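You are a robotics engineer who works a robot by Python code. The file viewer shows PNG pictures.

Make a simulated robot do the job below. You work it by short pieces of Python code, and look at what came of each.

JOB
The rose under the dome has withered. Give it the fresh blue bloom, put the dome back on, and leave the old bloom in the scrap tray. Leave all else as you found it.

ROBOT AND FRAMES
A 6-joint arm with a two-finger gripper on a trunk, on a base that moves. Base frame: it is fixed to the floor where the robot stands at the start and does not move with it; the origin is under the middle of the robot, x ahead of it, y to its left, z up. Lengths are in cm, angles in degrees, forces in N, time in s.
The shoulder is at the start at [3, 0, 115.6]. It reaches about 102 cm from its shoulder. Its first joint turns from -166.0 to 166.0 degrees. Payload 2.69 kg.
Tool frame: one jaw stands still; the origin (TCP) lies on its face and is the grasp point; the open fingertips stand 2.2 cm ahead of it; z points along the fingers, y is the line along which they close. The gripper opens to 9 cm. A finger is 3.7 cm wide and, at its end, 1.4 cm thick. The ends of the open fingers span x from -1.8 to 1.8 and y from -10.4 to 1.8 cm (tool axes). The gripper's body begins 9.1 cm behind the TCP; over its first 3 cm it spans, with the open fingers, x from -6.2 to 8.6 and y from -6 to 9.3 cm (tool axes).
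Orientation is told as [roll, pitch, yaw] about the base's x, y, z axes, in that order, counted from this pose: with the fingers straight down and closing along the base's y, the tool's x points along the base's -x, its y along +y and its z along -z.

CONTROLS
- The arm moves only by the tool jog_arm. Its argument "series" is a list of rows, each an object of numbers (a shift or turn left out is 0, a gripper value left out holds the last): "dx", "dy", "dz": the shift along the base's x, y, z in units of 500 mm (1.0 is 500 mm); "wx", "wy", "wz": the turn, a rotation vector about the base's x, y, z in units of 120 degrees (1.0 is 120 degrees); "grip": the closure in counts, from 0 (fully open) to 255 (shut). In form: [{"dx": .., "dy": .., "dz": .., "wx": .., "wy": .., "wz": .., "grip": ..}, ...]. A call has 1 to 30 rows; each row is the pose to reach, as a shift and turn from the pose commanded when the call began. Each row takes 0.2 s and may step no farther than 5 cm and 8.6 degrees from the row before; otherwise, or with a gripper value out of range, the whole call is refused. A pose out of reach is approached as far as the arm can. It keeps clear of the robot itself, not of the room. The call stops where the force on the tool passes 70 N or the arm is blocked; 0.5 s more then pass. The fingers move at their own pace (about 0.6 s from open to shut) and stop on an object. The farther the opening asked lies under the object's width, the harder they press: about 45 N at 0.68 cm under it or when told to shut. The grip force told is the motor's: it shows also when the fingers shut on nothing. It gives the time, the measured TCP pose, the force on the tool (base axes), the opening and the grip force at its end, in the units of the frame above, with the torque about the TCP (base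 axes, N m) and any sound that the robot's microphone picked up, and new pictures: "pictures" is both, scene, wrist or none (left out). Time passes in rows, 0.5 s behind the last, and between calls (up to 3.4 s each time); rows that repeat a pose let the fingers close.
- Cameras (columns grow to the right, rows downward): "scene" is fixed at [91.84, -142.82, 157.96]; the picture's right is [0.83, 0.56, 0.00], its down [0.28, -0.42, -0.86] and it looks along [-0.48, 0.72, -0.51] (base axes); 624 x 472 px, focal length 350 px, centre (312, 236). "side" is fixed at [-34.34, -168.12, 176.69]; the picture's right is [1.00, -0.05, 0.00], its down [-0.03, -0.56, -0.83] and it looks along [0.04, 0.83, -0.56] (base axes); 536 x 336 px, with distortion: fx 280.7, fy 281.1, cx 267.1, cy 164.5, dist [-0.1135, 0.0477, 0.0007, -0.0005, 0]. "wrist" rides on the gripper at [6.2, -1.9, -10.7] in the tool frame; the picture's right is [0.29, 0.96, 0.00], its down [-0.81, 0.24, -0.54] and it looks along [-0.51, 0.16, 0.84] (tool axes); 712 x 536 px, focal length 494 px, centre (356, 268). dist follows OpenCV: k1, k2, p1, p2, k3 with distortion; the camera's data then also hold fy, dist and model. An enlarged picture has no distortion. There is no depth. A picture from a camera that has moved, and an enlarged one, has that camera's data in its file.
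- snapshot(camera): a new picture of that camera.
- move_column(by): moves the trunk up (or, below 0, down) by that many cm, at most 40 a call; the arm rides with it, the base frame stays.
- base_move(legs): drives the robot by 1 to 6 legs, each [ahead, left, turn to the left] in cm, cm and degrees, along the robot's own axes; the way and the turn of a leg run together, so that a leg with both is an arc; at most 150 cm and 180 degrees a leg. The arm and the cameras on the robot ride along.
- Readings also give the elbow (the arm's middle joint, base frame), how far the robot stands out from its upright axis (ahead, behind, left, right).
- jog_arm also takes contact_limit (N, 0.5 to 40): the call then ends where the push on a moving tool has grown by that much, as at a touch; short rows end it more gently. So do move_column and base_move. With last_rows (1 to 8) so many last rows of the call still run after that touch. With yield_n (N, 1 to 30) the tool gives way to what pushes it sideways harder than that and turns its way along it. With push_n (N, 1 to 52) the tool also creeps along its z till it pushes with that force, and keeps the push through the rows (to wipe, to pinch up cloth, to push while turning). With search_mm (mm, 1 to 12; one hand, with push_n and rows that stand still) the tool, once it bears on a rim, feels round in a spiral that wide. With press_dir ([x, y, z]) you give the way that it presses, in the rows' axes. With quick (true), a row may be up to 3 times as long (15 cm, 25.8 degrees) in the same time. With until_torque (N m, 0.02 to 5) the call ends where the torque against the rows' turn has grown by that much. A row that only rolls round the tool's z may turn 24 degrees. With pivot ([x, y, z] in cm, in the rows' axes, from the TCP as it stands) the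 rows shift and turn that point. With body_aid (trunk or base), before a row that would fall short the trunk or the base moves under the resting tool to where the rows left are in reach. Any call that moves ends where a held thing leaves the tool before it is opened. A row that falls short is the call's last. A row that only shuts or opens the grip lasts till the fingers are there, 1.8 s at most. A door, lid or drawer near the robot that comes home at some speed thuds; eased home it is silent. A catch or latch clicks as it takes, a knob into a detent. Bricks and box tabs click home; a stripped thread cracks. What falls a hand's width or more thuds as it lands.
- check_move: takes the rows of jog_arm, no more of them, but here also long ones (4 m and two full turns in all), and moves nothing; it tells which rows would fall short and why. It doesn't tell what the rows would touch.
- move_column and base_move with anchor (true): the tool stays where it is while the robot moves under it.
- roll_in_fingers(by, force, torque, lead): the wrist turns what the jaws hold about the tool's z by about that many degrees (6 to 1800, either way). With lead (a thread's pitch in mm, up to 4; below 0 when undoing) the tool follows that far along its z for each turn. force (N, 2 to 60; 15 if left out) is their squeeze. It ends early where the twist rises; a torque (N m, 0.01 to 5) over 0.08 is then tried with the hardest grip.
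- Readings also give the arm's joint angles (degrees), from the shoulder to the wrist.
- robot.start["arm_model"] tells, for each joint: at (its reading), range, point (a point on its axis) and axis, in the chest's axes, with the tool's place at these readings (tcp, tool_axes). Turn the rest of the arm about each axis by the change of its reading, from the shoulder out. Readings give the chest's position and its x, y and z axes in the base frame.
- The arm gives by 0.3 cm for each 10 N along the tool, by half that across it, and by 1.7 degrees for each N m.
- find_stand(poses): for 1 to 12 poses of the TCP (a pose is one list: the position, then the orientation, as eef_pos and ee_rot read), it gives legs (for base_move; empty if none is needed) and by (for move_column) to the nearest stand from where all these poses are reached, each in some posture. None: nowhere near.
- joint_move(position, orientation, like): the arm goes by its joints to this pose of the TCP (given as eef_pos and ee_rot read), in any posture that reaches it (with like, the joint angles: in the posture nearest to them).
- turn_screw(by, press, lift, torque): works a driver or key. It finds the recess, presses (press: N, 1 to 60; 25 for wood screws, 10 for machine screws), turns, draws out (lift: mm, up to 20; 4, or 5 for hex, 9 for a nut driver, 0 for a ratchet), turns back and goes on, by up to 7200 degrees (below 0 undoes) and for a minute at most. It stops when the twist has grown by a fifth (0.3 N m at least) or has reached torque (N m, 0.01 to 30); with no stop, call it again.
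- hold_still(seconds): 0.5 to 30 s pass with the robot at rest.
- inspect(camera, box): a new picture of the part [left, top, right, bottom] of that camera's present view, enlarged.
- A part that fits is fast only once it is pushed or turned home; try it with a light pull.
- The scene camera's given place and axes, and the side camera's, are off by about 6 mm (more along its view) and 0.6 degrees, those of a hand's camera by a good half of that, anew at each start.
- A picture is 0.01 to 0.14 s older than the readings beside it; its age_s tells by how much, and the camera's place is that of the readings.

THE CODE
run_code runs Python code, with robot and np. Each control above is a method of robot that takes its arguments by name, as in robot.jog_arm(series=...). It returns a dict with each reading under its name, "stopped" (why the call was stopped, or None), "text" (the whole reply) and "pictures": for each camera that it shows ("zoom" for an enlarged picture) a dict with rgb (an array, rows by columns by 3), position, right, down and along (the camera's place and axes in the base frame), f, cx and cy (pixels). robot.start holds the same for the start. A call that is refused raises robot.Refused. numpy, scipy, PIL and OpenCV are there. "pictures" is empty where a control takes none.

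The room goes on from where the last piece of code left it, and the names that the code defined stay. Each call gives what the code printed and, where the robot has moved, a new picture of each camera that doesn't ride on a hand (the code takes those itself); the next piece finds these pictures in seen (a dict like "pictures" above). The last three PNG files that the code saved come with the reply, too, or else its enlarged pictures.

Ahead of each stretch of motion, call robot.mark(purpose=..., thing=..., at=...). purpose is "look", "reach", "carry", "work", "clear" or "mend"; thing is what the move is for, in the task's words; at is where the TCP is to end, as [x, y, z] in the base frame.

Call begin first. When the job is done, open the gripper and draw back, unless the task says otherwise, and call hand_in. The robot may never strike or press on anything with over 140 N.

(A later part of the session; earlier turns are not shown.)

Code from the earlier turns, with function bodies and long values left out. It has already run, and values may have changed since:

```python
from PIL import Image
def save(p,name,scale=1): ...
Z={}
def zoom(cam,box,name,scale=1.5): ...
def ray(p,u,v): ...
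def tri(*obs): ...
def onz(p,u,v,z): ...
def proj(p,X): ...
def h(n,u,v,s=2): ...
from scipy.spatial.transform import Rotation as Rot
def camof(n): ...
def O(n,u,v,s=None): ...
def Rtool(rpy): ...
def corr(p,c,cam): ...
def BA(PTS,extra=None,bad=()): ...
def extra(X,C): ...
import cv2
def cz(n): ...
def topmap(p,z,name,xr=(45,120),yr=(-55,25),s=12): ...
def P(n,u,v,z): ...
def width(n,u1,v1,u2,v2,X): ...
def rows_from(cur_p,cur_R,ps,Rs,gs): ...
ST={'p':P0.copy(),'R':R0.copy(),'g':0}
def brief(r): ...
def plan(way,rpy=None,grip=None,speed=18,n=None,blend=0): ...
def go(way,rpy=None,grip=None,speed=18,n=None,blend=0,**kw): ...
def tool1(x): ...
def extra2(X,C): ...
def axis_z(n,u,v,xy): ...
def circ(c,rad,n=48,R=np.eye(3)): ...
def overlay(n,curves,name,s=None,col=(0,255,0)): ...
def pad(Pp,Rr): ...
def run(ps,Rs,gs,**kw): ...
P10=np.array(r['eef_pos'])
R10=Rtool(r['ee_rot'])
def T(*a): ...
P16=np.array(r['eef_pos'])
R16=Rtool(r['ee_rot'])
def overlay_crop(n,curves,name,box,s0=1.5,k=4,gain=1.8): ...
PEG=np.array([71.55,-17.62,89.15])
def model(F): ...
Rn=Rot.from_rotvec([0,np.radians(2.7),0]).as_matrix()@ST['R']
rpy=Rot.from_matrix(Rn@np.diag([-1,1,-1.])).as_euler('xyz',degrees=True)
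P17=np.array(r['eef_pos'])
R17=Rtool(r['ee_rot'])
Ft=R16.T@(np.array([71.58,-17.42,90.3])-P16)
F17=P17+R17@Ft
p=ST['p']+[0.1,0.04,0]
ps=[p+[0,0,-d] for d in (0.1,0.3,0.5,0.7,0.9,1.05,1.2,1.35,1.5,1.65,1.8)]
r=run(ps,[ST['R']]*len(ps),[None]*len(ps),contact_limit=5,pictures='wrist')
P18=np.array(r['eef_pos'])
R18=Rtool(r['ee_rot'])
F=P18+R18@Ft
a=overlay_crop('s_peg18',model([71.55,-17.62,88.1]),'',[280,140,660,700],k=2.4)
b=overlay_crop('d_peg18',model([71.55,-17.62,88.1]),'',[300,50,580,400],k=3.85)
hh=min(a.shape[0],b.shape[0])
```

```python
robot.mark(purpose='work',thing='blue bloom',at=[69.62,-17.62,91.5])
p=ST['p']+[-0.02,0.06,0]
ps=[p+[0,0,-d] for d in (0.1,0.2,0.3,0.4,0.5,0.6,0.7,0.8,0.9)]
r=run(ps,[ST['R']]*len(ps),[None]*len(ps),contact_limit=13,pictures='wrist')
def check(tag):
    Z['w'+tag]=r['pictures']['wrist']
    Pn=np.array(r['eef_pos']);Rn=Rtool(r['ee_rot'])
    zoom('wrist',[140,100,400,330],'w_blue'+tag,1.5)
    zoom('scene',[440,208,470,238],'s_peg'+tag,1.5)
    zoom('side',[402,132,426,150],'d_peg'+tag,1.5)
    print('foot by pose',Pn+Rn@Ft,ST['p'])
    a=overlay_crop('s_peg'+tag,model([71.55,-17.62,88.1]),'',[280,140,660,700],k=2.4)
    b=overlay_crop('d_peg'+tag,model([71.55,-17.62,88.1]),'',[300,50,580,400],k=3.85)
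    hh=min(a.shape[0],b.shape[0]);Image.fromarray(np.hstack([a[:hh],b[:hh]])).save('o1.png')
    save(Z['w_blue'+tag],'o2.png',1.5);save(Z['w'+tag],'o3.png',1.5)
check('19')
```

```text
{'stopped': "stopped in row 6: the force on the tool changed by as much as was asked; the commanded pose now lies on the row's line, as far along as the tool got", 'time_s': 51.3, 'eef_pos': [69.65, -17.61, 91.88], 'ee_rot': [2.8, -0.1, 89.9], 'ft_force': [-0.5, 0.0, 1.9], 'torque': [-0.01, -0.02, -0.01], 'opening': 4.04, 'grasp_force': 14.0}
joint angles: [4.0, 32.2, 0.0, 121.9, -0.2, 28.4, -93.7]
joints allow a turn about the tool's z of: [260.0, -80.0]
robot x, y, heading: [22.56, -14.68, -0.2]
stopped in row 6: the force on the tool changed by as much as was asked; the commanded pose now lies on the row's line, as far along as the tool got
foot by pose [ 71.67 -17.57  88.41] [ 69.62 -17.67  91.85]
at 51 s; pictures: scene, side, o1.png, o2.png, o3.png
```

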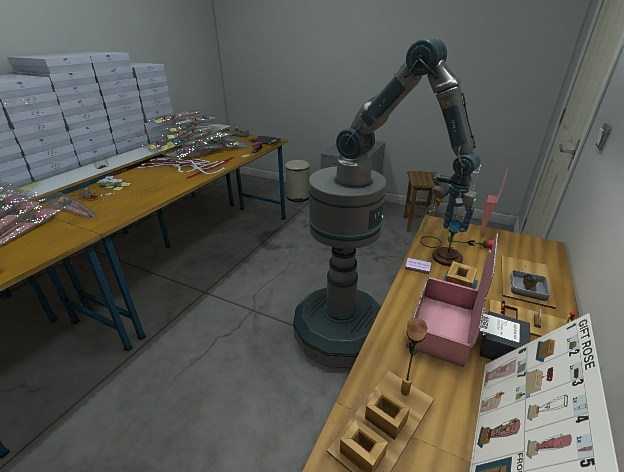

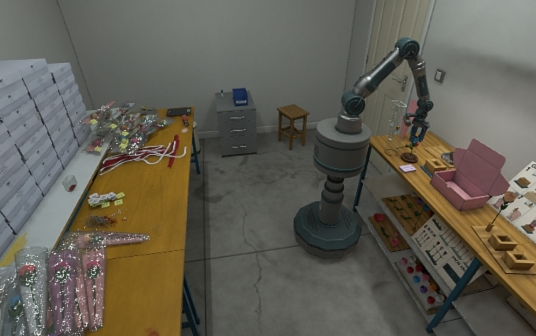

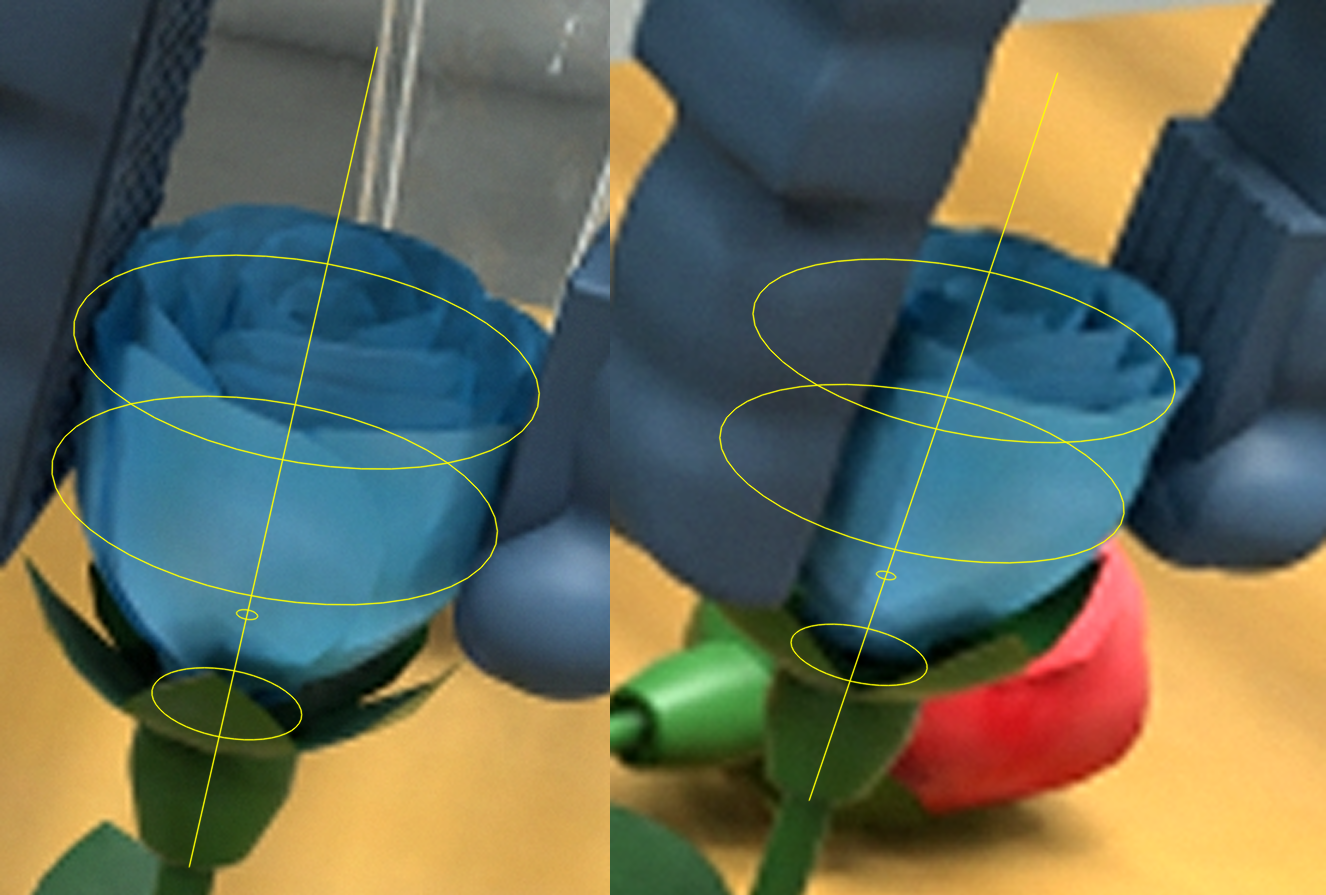

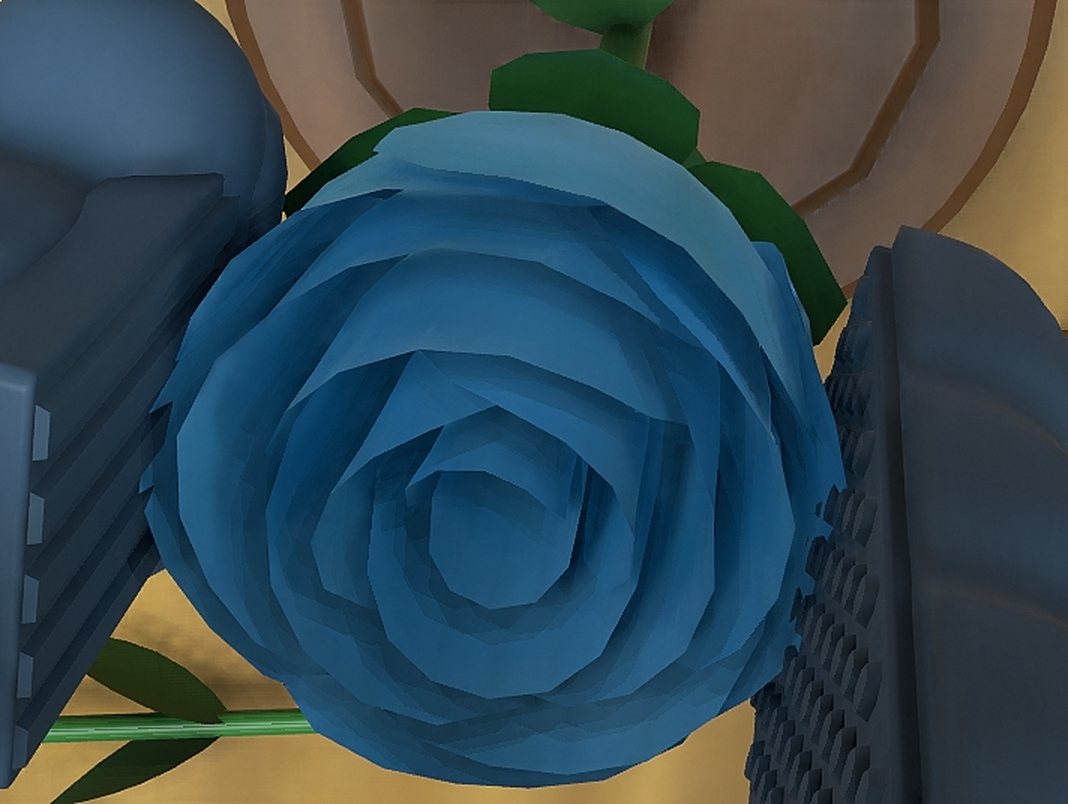

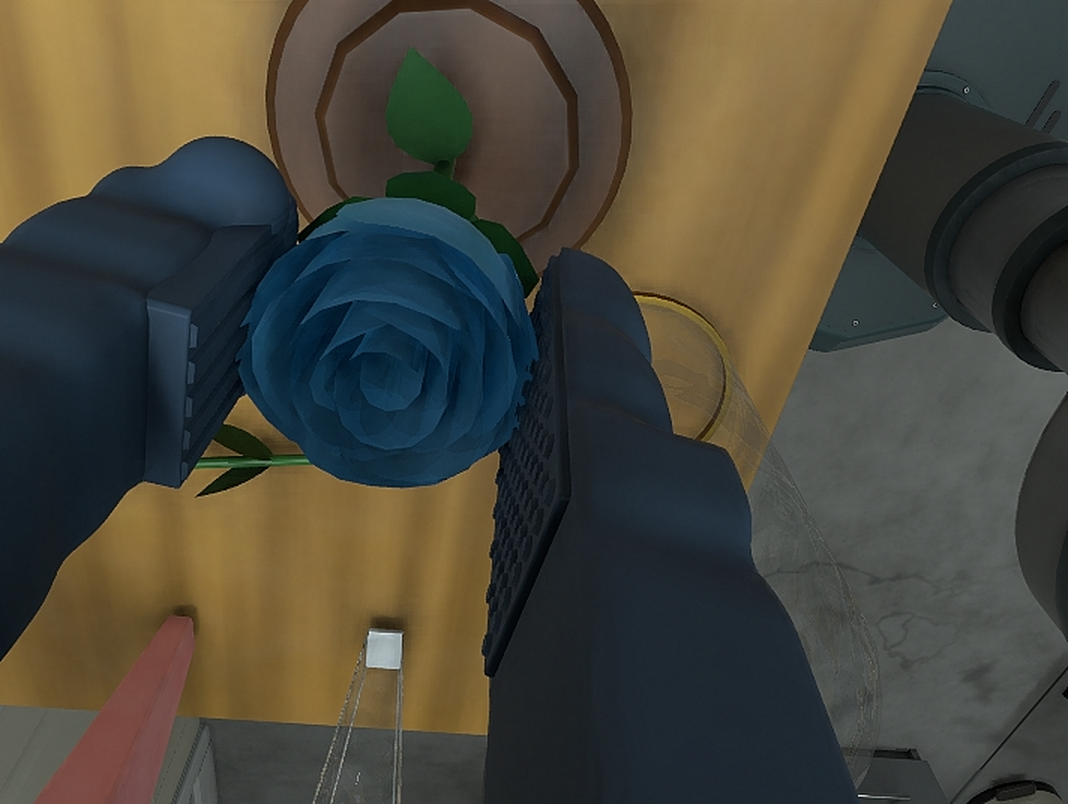

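```python
def rect(n,center,half=(3.2,4.2),s=70,gain=2.0):
    p=cz(n);c=np.array(center,float);d=c-p['position'];d[2]=0;d/=np.linalg.norm(d);e=np.array([d[1],-d[0],0])
    us=np.arange(-half[0],half[0],1/s);vs=np.arange(half[1],-half[1],-1/s)
    U,V=np.meshgrid(us,vs);Pp=c+U.ravel()[:,None]*e+V.ravel()[:,None]*np.array([0,0,1.])
    uv=proj(p,Pp).astype(np.float32)
    im=cv2.remap(np.clip(np.asarray(p['rgb']).astype(float)*gain,0,255).astype(np.uint8),uv[:,0].reshape(U.shape),uv[:,1].reshape(U.shape),cv2.INTER_CUBIC)
    for z in np.arange(np.ceil(c[2]-half[1]),c[2]+half[1]):
        y=int((c[2]+half[1]-z)*s);cv2.line(im,(0,y),(25,y),(255,255,0),1);cv2.putText(im,'%d'%z,(0,y-2),0,.4,(255,255,0),1)
        for x in range(0,im.shape[1],12): im[y:y+1,x:x+2]=(255,255,0)
    x=int(half[0]*s)
    im[::6,x]=(255,0,0)
    return im
c=[71.55,-17.62,90]
Image.fromarray(np.hstack([rect('s_old',c),rect('s_peg19',c),rect('s_peg',c)])).save('o1.png')
Image.fromarray(np.hstack([rect('d_old',c),rect('d_peg19',c),rect('d_peg',c)])).save('o2.png')
Image.fromarray(np.hstack([rect('s_t13',[98.45,-8.6,78.65]),rect('s_t13',[100.5,-21.9,79.2]),rect('s_peg16',[71.55,-17.62,92.2])])).save('o3.png')
```

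```text
at 51 s; pictures: o1.png, o2.png, o3.png
```

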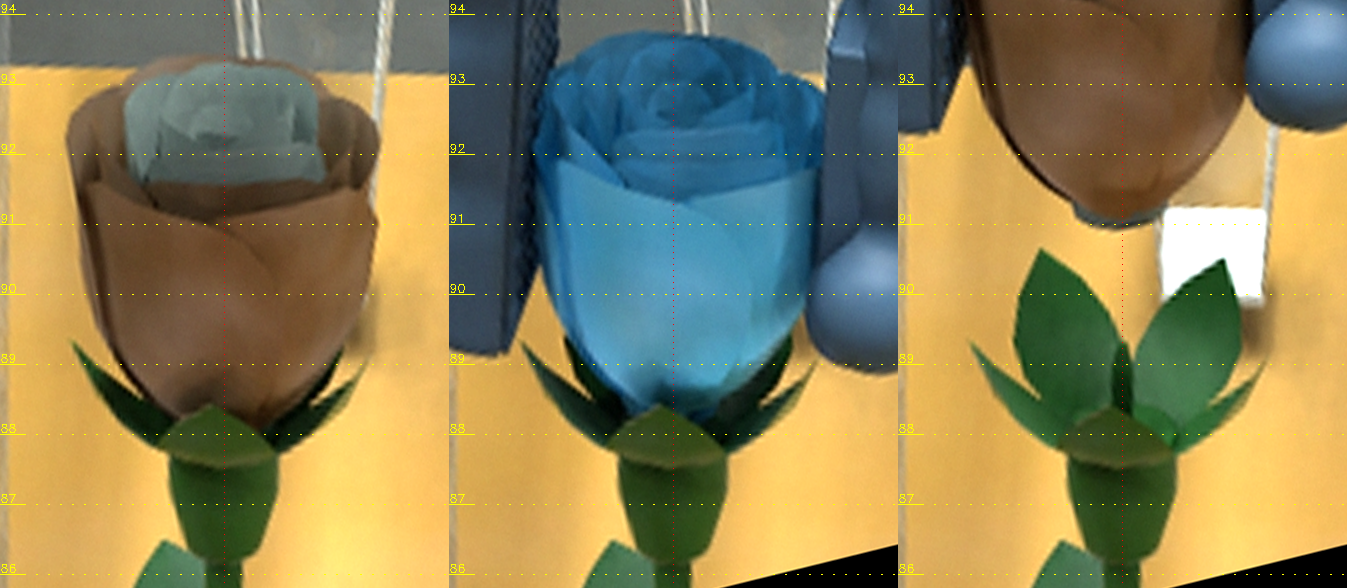

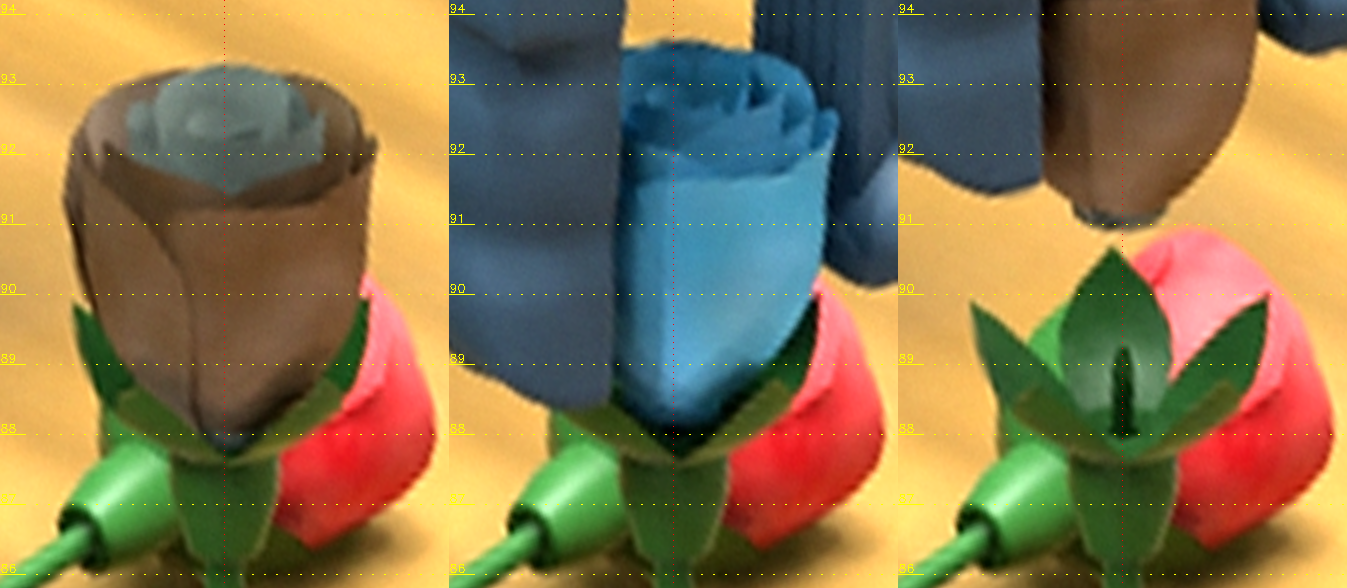

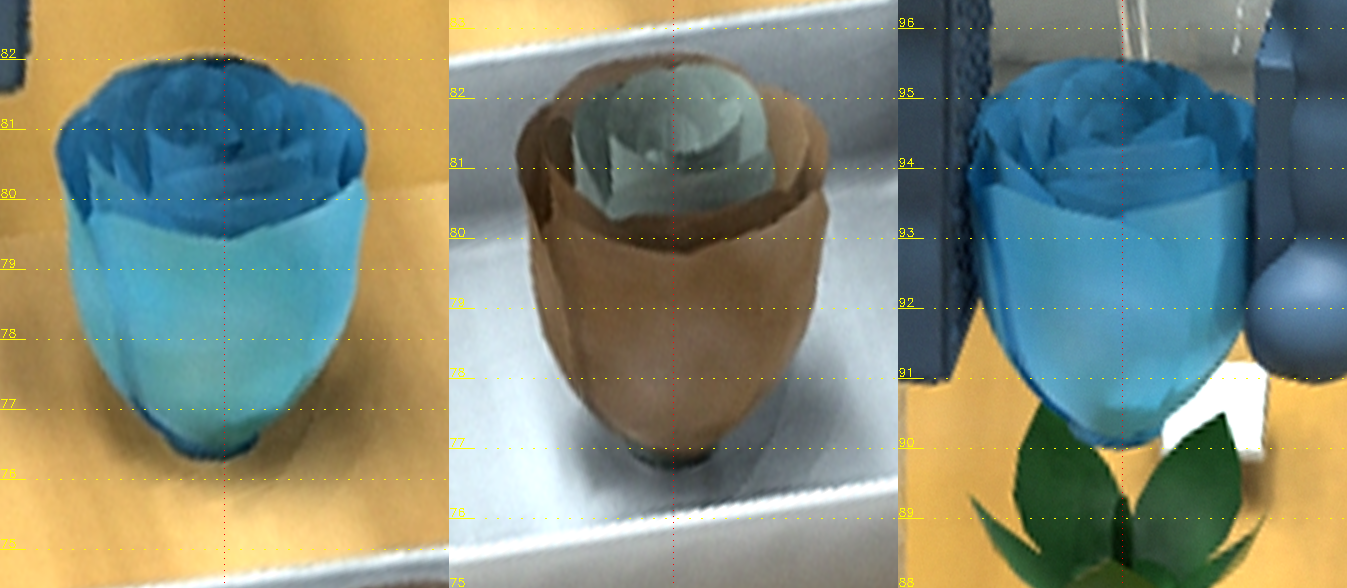

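```python
print('top now',P('w_blue19',502,540,92.75),' old seated',P('w_o8',250,488,92.4))
print('sepal -x',T(('s_peg',295,488,1.5),('d_peg',334,233,1.5)))
print('sepal -x b',T(('s_peg',295,488,1.5),('w_old10',818,157)))
print('sepal +x',T(('s_peg',561,558,1.5),('w_old10',352,60)))
sp=T(('s_peg',295,488,1.5),('w_old10',818,157))[0]
for n,uv in(('w_o8',(604,314)),('w_old10',(818,157)),('w_blue16',(835,209)),('w_blue17',(820,257)),('w_blue19',(848,303))):
    print(n,P(n,*uv,sp[2]))
P19=np.array(r['eef_pos']);R19=Rtool(r['ee_rot'])
for t in([1.45,0,2.2],[-1.45,0,2.2],[0,1.0,2.2]): print(P19+R19@np.array(t))
```

```text
top now [ 71.59 -17.56  92.75]  old seated [ 71.45 -17.56  92.4 ]
sepal -x (array([ 69.36, -17.19,  89.61]), [0.65, 0.65])
sepal -x b (array([ 69.47, -18.42,  89.53]), [0.04, 0.04])
sepal +x (array([ 73.7 , -18.02,  89.37]), [0.07, 0.07])
w_o8 [ 69.41 -18.42  89.53]
w_old10 [ 69.43 -18.42  89.53]
w_blue16 [ 69.4  -18.41  89.53]
w_blue17 [ 69.45 -18.43  89.53]
w_blue19 [ 69.4  -18.39  89.53]
[ 69.54 -19.06  89.68]
[ 69.55 -16.16  89.69]
[ 68.54 -17.6   89.73]
at 51 s; pictures: none, as the robot has not moved
```

```python
robot.mark(purpose='work',thing='blue bloom',at=[69.55,-17.62,91.5])
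Rn=Rot.from_rotvec([0,np.radians(-1.3),0]).as_matrix()@ST['R']
Rh=Rot.from_rotvec([0,np.radians(-0.65),0]).as_matrix()@ST['R']
p=ST['p'].copy()
ps=[p+[-0.04,0,-0.02]]+[p+[-0.08,0,-0.04]]*7
r=run(ps,[Rh]+[Rn]*7,[None]*8,push_n=18,press_dir=[0,0,-1],pictures='wrist')
print(r['text'])
check('20')
Image.fromarray(np.hstack([rect('s_old',c),rect('s_peg20',c),rect('d_peg20',c)])).save('o1.png')
```

```text
{'stopped': None, 'time_s': 53.2, 'eef_pos': [69.59, -17.6, 91.87], 'ee_rot': [1.5, 0.2, 90.0], 'ft_force': [-0.5, 2.0, 20.0], 'torque': [0.01, 0.02, 0.02], 'opening': 4.04, 'grasp_force': 14.0}
mean force: [-0.3, 1.4, 17.83]
joint angles: [4.0, 32.0, 0.0, 122.6, -0.5, 26.8, -93.4]
joints allow a turn about the tool's z of: [260.0, -80.0]
robot x, y, heading: [22.56, -14.68, -0.2]
time_s: 53.2
eef_pos: [69.59, -17.6, 91.87]
ee_rot: [1.5, 0.2, 90.0]
ft_force: [-0.5, 2.0, 20.0]
mean force: [-0.3, 1.4, 17.83]
torque: [0.01, 0.02, 0.02]
opening: 4.04
grasp_force: 14.0
joint angles: [4.0, 32.0, 0.0, 122.6, -0.5, 26.8, -93.4]
elbow: [50.56, -16.04, 148.11]
joints allow a turn about the tool's z of: [260.0, -80.0]
trunk travel left (down, up): [-22.5, 31.5]
robot x, y, heading: [22.56, -14.68, -0.2]
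stands out: [53.2, 27.0, 27.0, 27.0]
chest position: [22.79, -14.49, 115.49]
chest axes: [[1.0, 0.0001, -0.0016], [-0.0001, 1.0, -0.0001], [0.0016, 0.0001, 1.0]]
foot by pose [ 71.69 -17.57  88.45] [ 69.54 -17.67  91.81]
at 53 s; pictures: scene, side, o2.png, o3.png, o1.png
```

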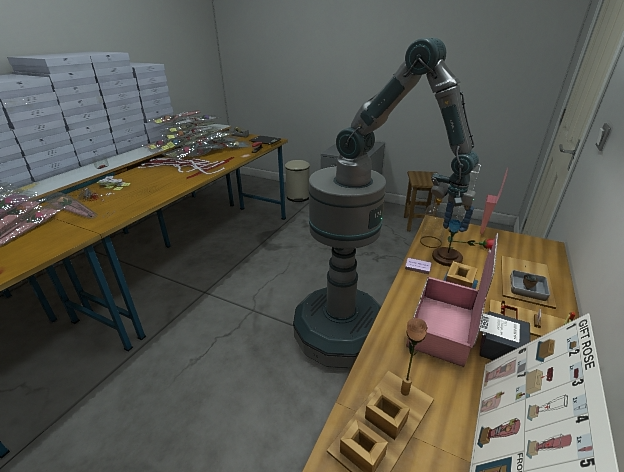

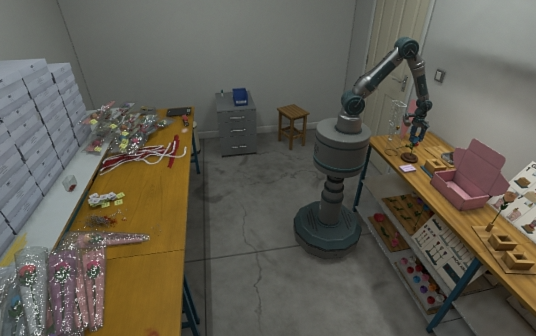

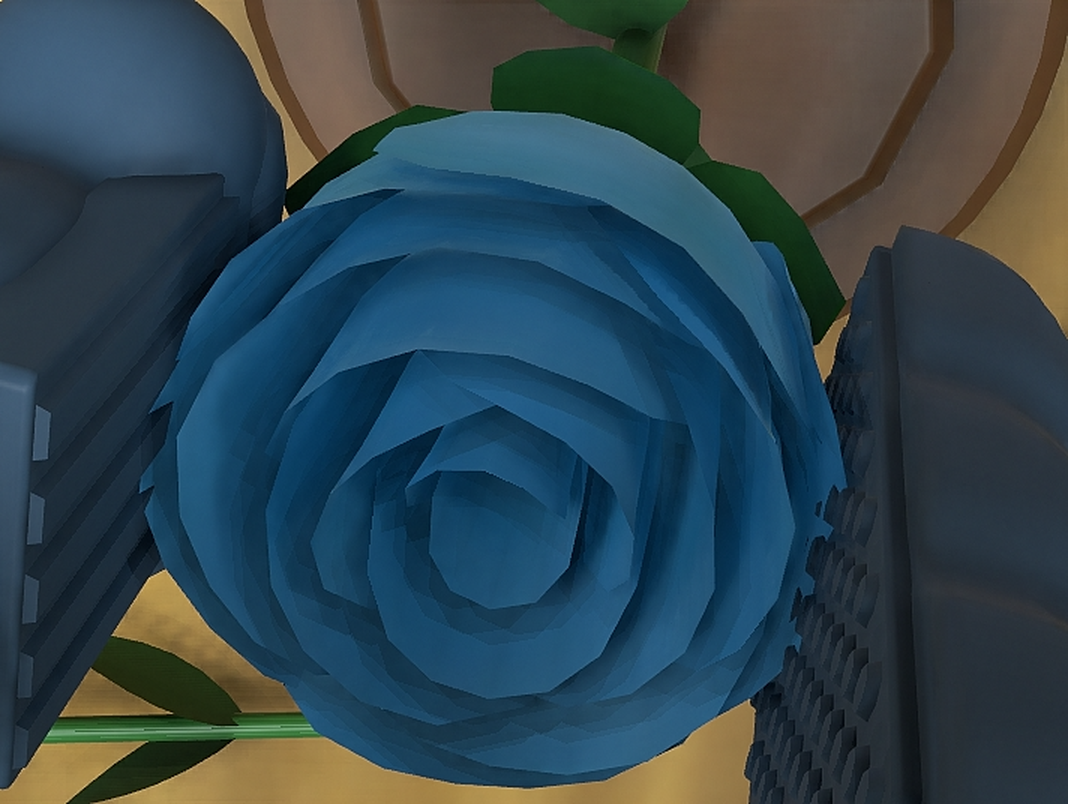

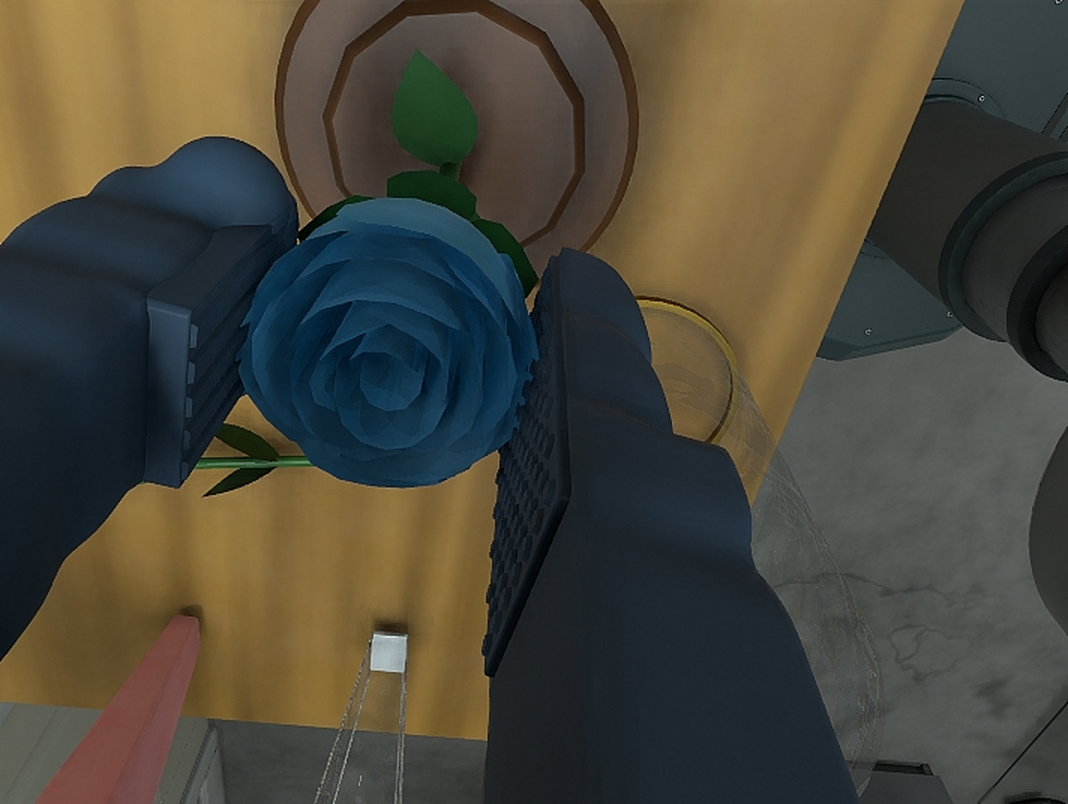

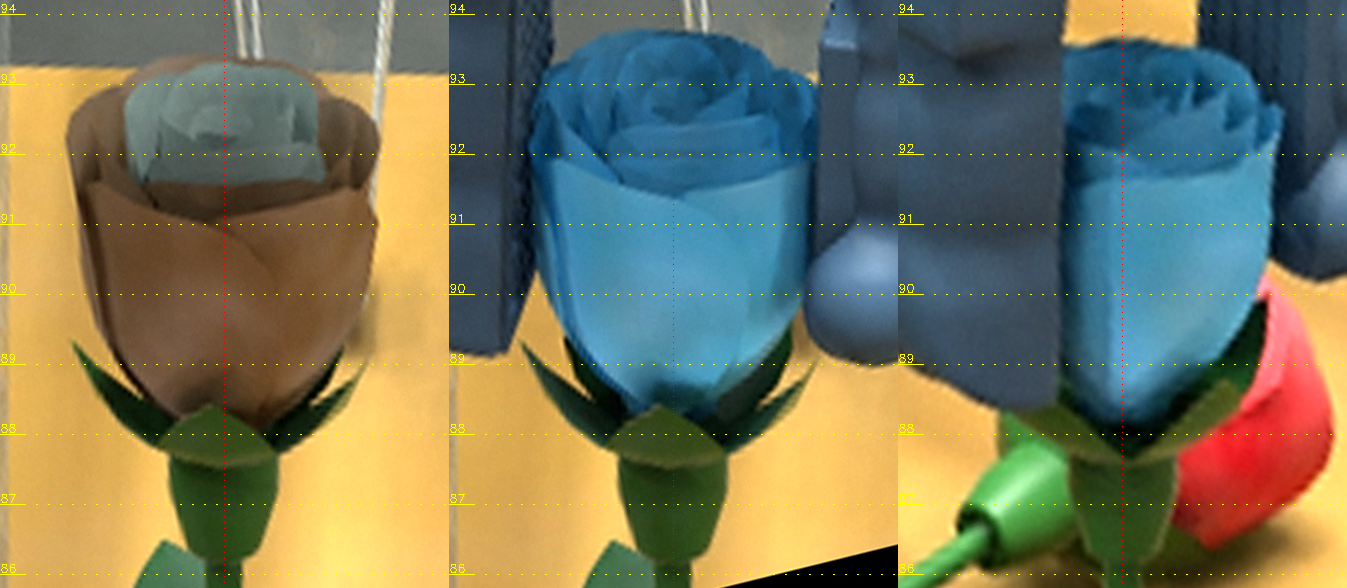

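```python
ST['p']=np.array([69.54,-17.67,91.28])
robot.mark(purpose='mend',thing='blue bloom',at=[69.4,-17.62,92.45])
p=ST['p'].copy()
ps=[p+[0,0,0.35],p+[0,0,0.6],p+[-0.05,0,0.62],p+[-0.15,0,0.65],p+[-0.2,0,0.95],p+[-0.2,0,1.2]]
r=run(ps,[ST['R']]*6,[146,146,126,126,126,126],pictures='wrist')
check('21')
Image.fromarray(np.hstack([rect('s_old',c),rect('s_peg21',c),rect('d_peg21',c)])).save('o1.png')
```

```text
{'stopped': None, 'time_s': 55.1, 'eef_pos': [69.18, -17.63, 92.25], 'ee_rot': [1.4, -0.3, 89.8], 'ft_force': [-0.6, -0.3, 1.3], 'torque': [0.0, 0.02, 0.0], 'opening': 4.56, 'grasp_force': 0.0}
joint angles: [4.2, 31.0, 0.0, 123.5, 0.1, 26.8, -94.2]
joints allow a turn about the tool's z of: [260.0, -80.0]
robot x, y, heading: [22.56, -14.68, -0.2]
foot by pose [ 71.29 -17.58  88.84] [ 69.34 -17.67  92.48]
at 55 s; pictures: scene, side, o2.png, o3.png, o1.png
```

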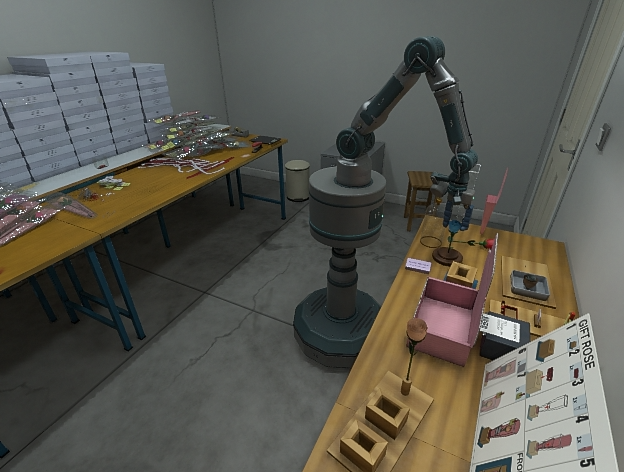

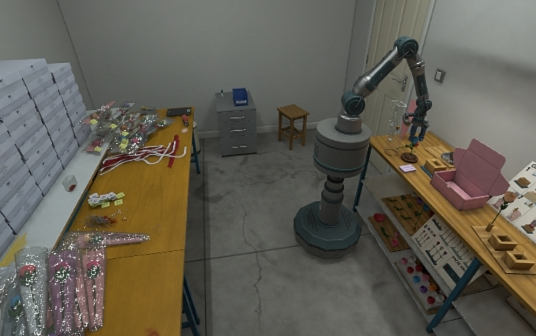

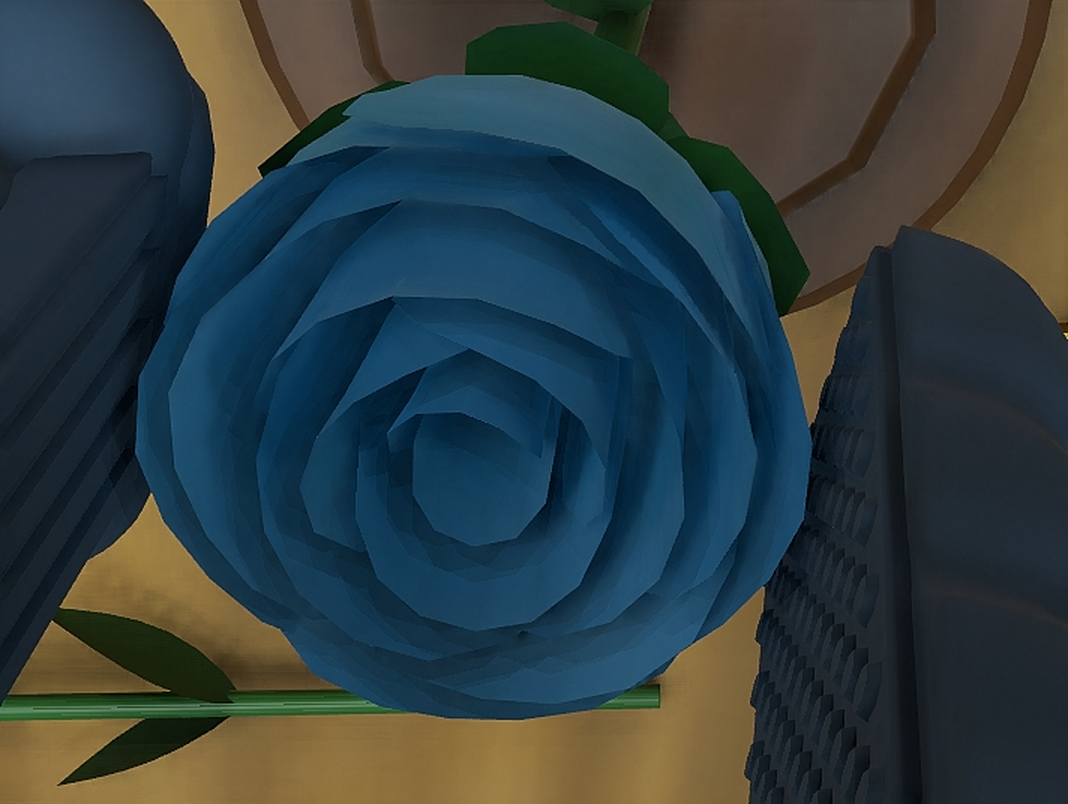

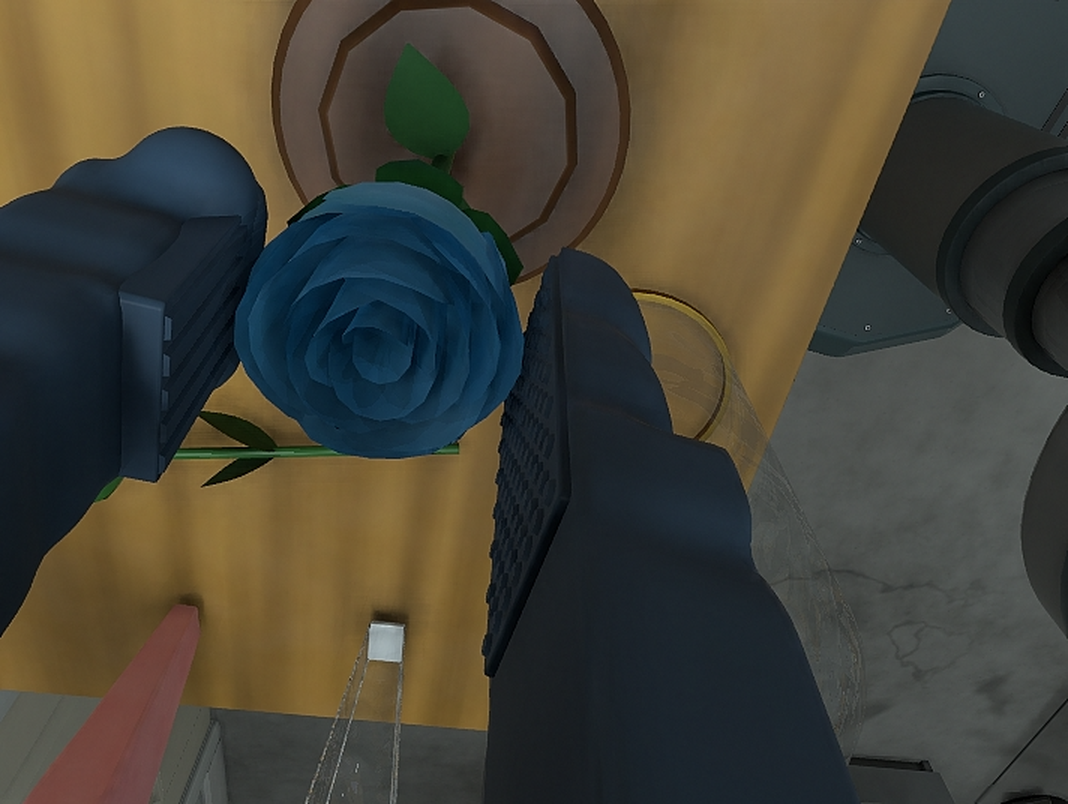

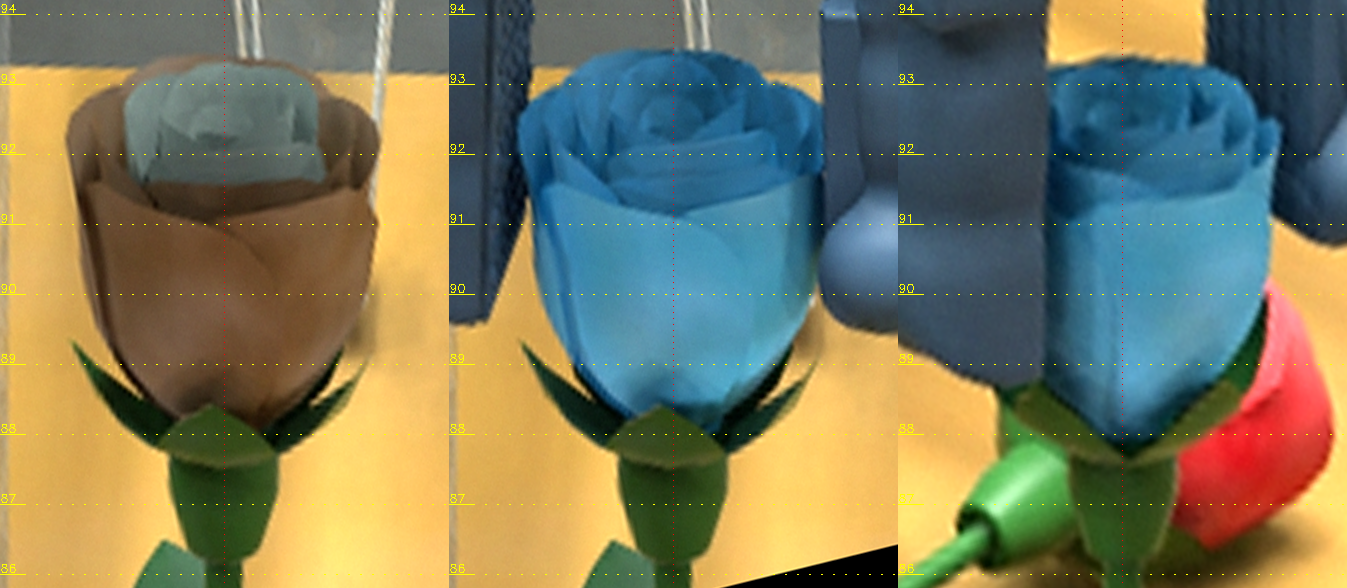

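```python
robot.mark(purpose='work',thing='blue bloom',at=[69.53,-17.62,92.2])
p=ST['p'].copy()
ps=[p+[0.15,0,0.02],p+[0.28,0,0.03],p+[0.3,0,0.03],p+[0.3,0,0.03]]
r=run(ps,[ST['R']]*4,[126,135,146,146])
p=ST['p'].copy()
r=run([p]*7,[ST['R']]*7,[None]*7,push_n=12,press_dir=[0,0,-1],pictures='wrist')
check('22')
Image.fromarray(np.hstack([rect('s_old',c),rect('s_peg22',c),rect('d_peg22',c)])).save('o1.png')
```

```text
{'stopped': None, 'time_s': 56.7, 'eef_pos': [69.63, -17.56, 92.39], 'ee_rot': [1.6, -0.2, 89.9], 'ft_force': [-0.3, -1.1, 0.8], 'torque': [-0.02, -0.03, 0.01], 'opening': 4.13, 'grasp_force': 17.3}
joint angles: [4.1, 31.1, 0.0, 122.8, 0.1, 27.5, -94.0]
joints allow a turn about the tool's z of: [260.0, -80.0]
robot x, y, heading: [22.56, -14.68, -0.2]
{'stopped': None, 'time_s': 58.3, 'eef_pos': [69.58, -17.57, 92.33], 'ee_rot': [1.0, -0.2, 89.8], 'ft_force': [-2.1, -0.4, 12.1], 'torque': [-0.02, -0.2, -0.01], 'opening': 4.13, 'grasp_force': 16.5}
mean force: [-1.7, 0.33, 10.23]
joint angles: [4.1, 31.3, 0.0, 123.0, 0.2, 26.6, -94.1]
joints allow a turn about the tool's z of: [260.0, -80.0]
robot x, y, heading: [22.56, -14.69, -0.2]
heard: snap
foot by pose [ 71.71 -17.53  88.93] [ 69.64 -17.67  92.51]
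at 58 s; pictures: scene, side, o2.png, o3.png, o1.png
```

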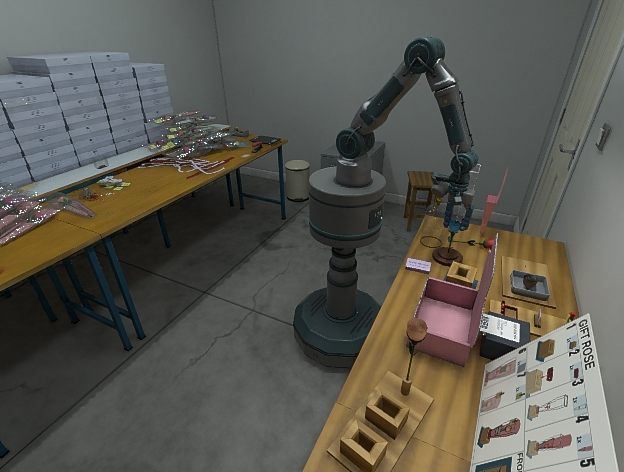

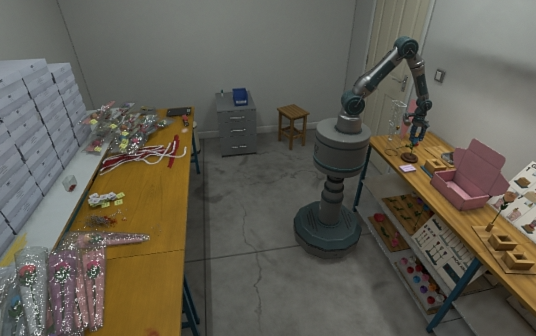

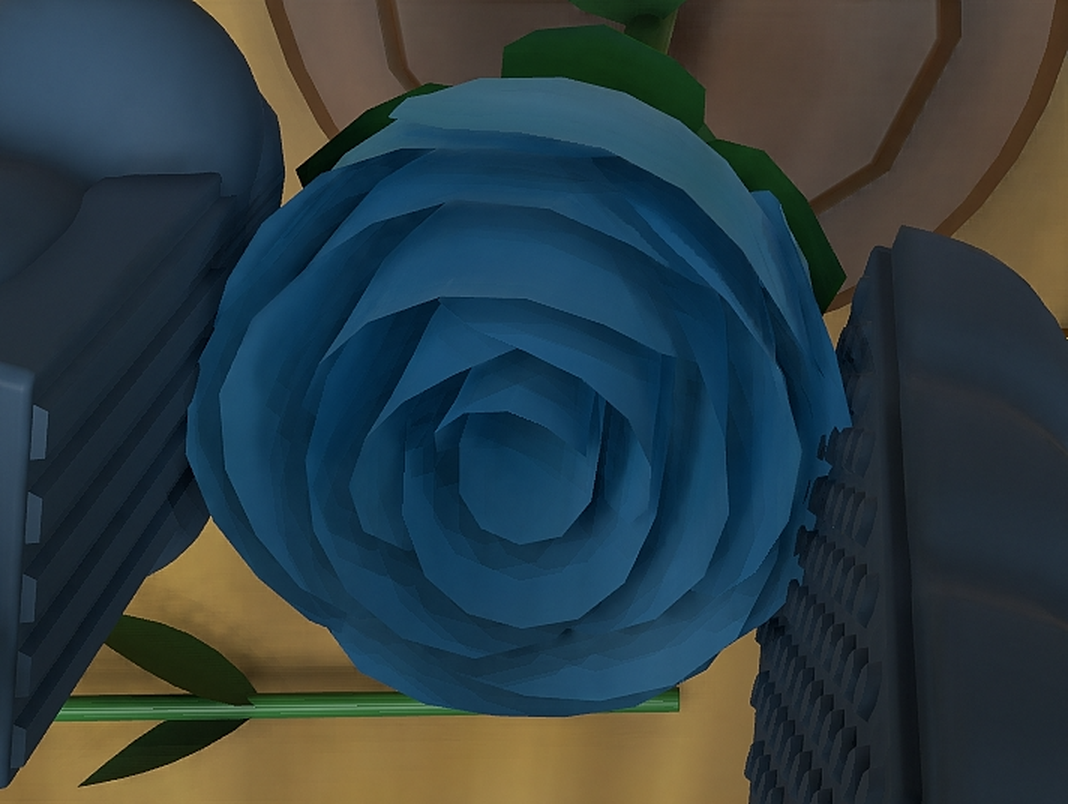

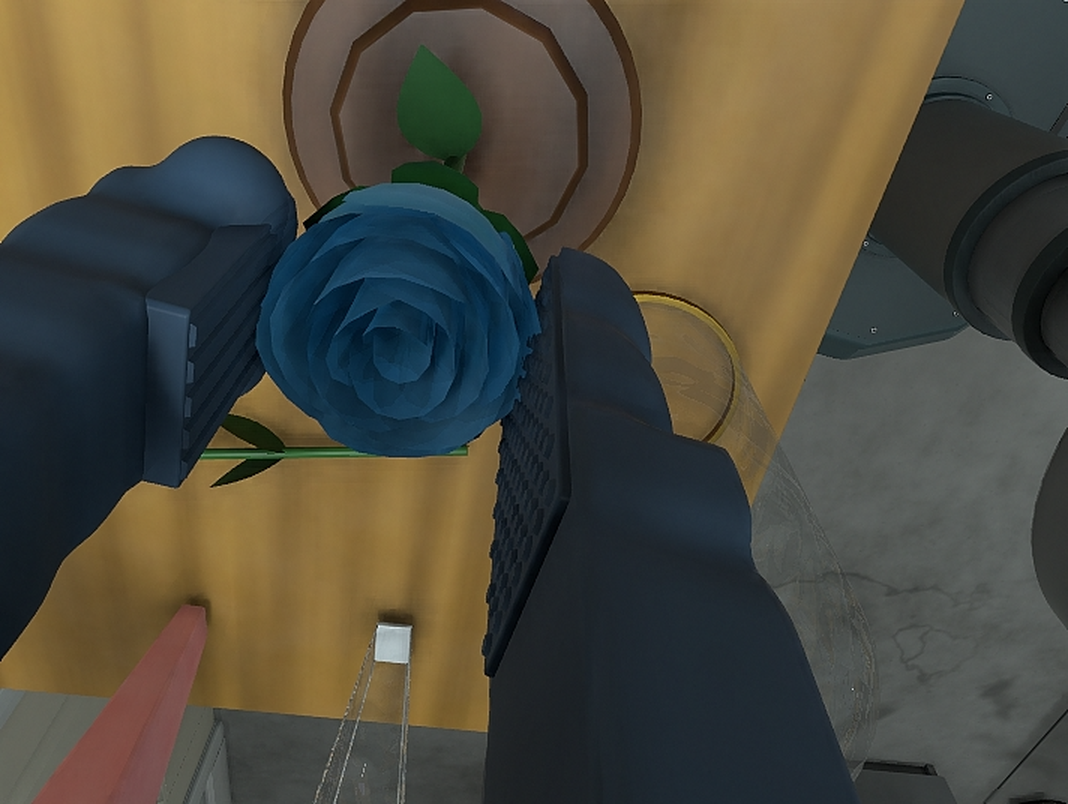

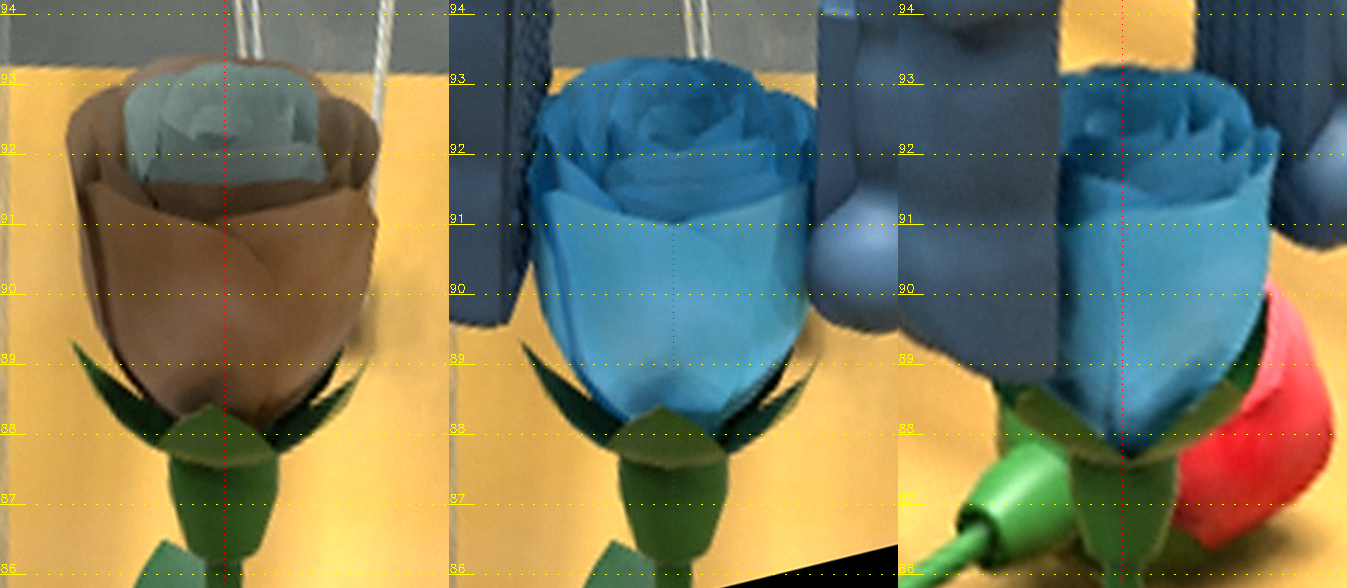

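```python
ST['p']=np.array([69.64,-17.67,92.08])
robot.mark(purpose='work',thing='blue bloom',at=[69.55,-17.6,92.4])
p=ST['p'].copy()
ps=[p+[-0.02,0,0.15],p+[-0.04,0,0.3],p+[-0.04,0,0.4]]+[p+[-0.04,0,0.44]]*4
r=run(ps,[ST['R']]*7,[None]*7,pictures='wrist')
check('23')
Image.fromarray(np.hstack([rect('s_old',c),rect('s_peg23',c),rect('d_peg23',c)])).save('o1.png')
```

```text
{'stopped': None, 'time_s': 59.8, 'eef_pos': [69.53, -17.52, 92.48], 'ee_rot': [1.5, -0.2, 89.8], 'ft_force': [0.7, 0.3, 0.9], 'torque': [0.01, -0.09, 0.01], 'opening': 4.13, 'grasp_force': 16.3}
mean force: [0.88, 0.55, 0.62]
joint angles: [4.1, 31.0, 0.0, 123.0, 0.2, 27.2, -94.2]
joints allow a turn about the tool's z of: [260.0, -80.0]
robot x, y, heading: [22.57, -14.68, -0.2]
heard: pop
foot by pose [ 71.63 -17.48  89.06] [ 69.6  -17.67  92.52]
at 60 s; pictures: scene, side, o2.png, o3.png, o1.png
```

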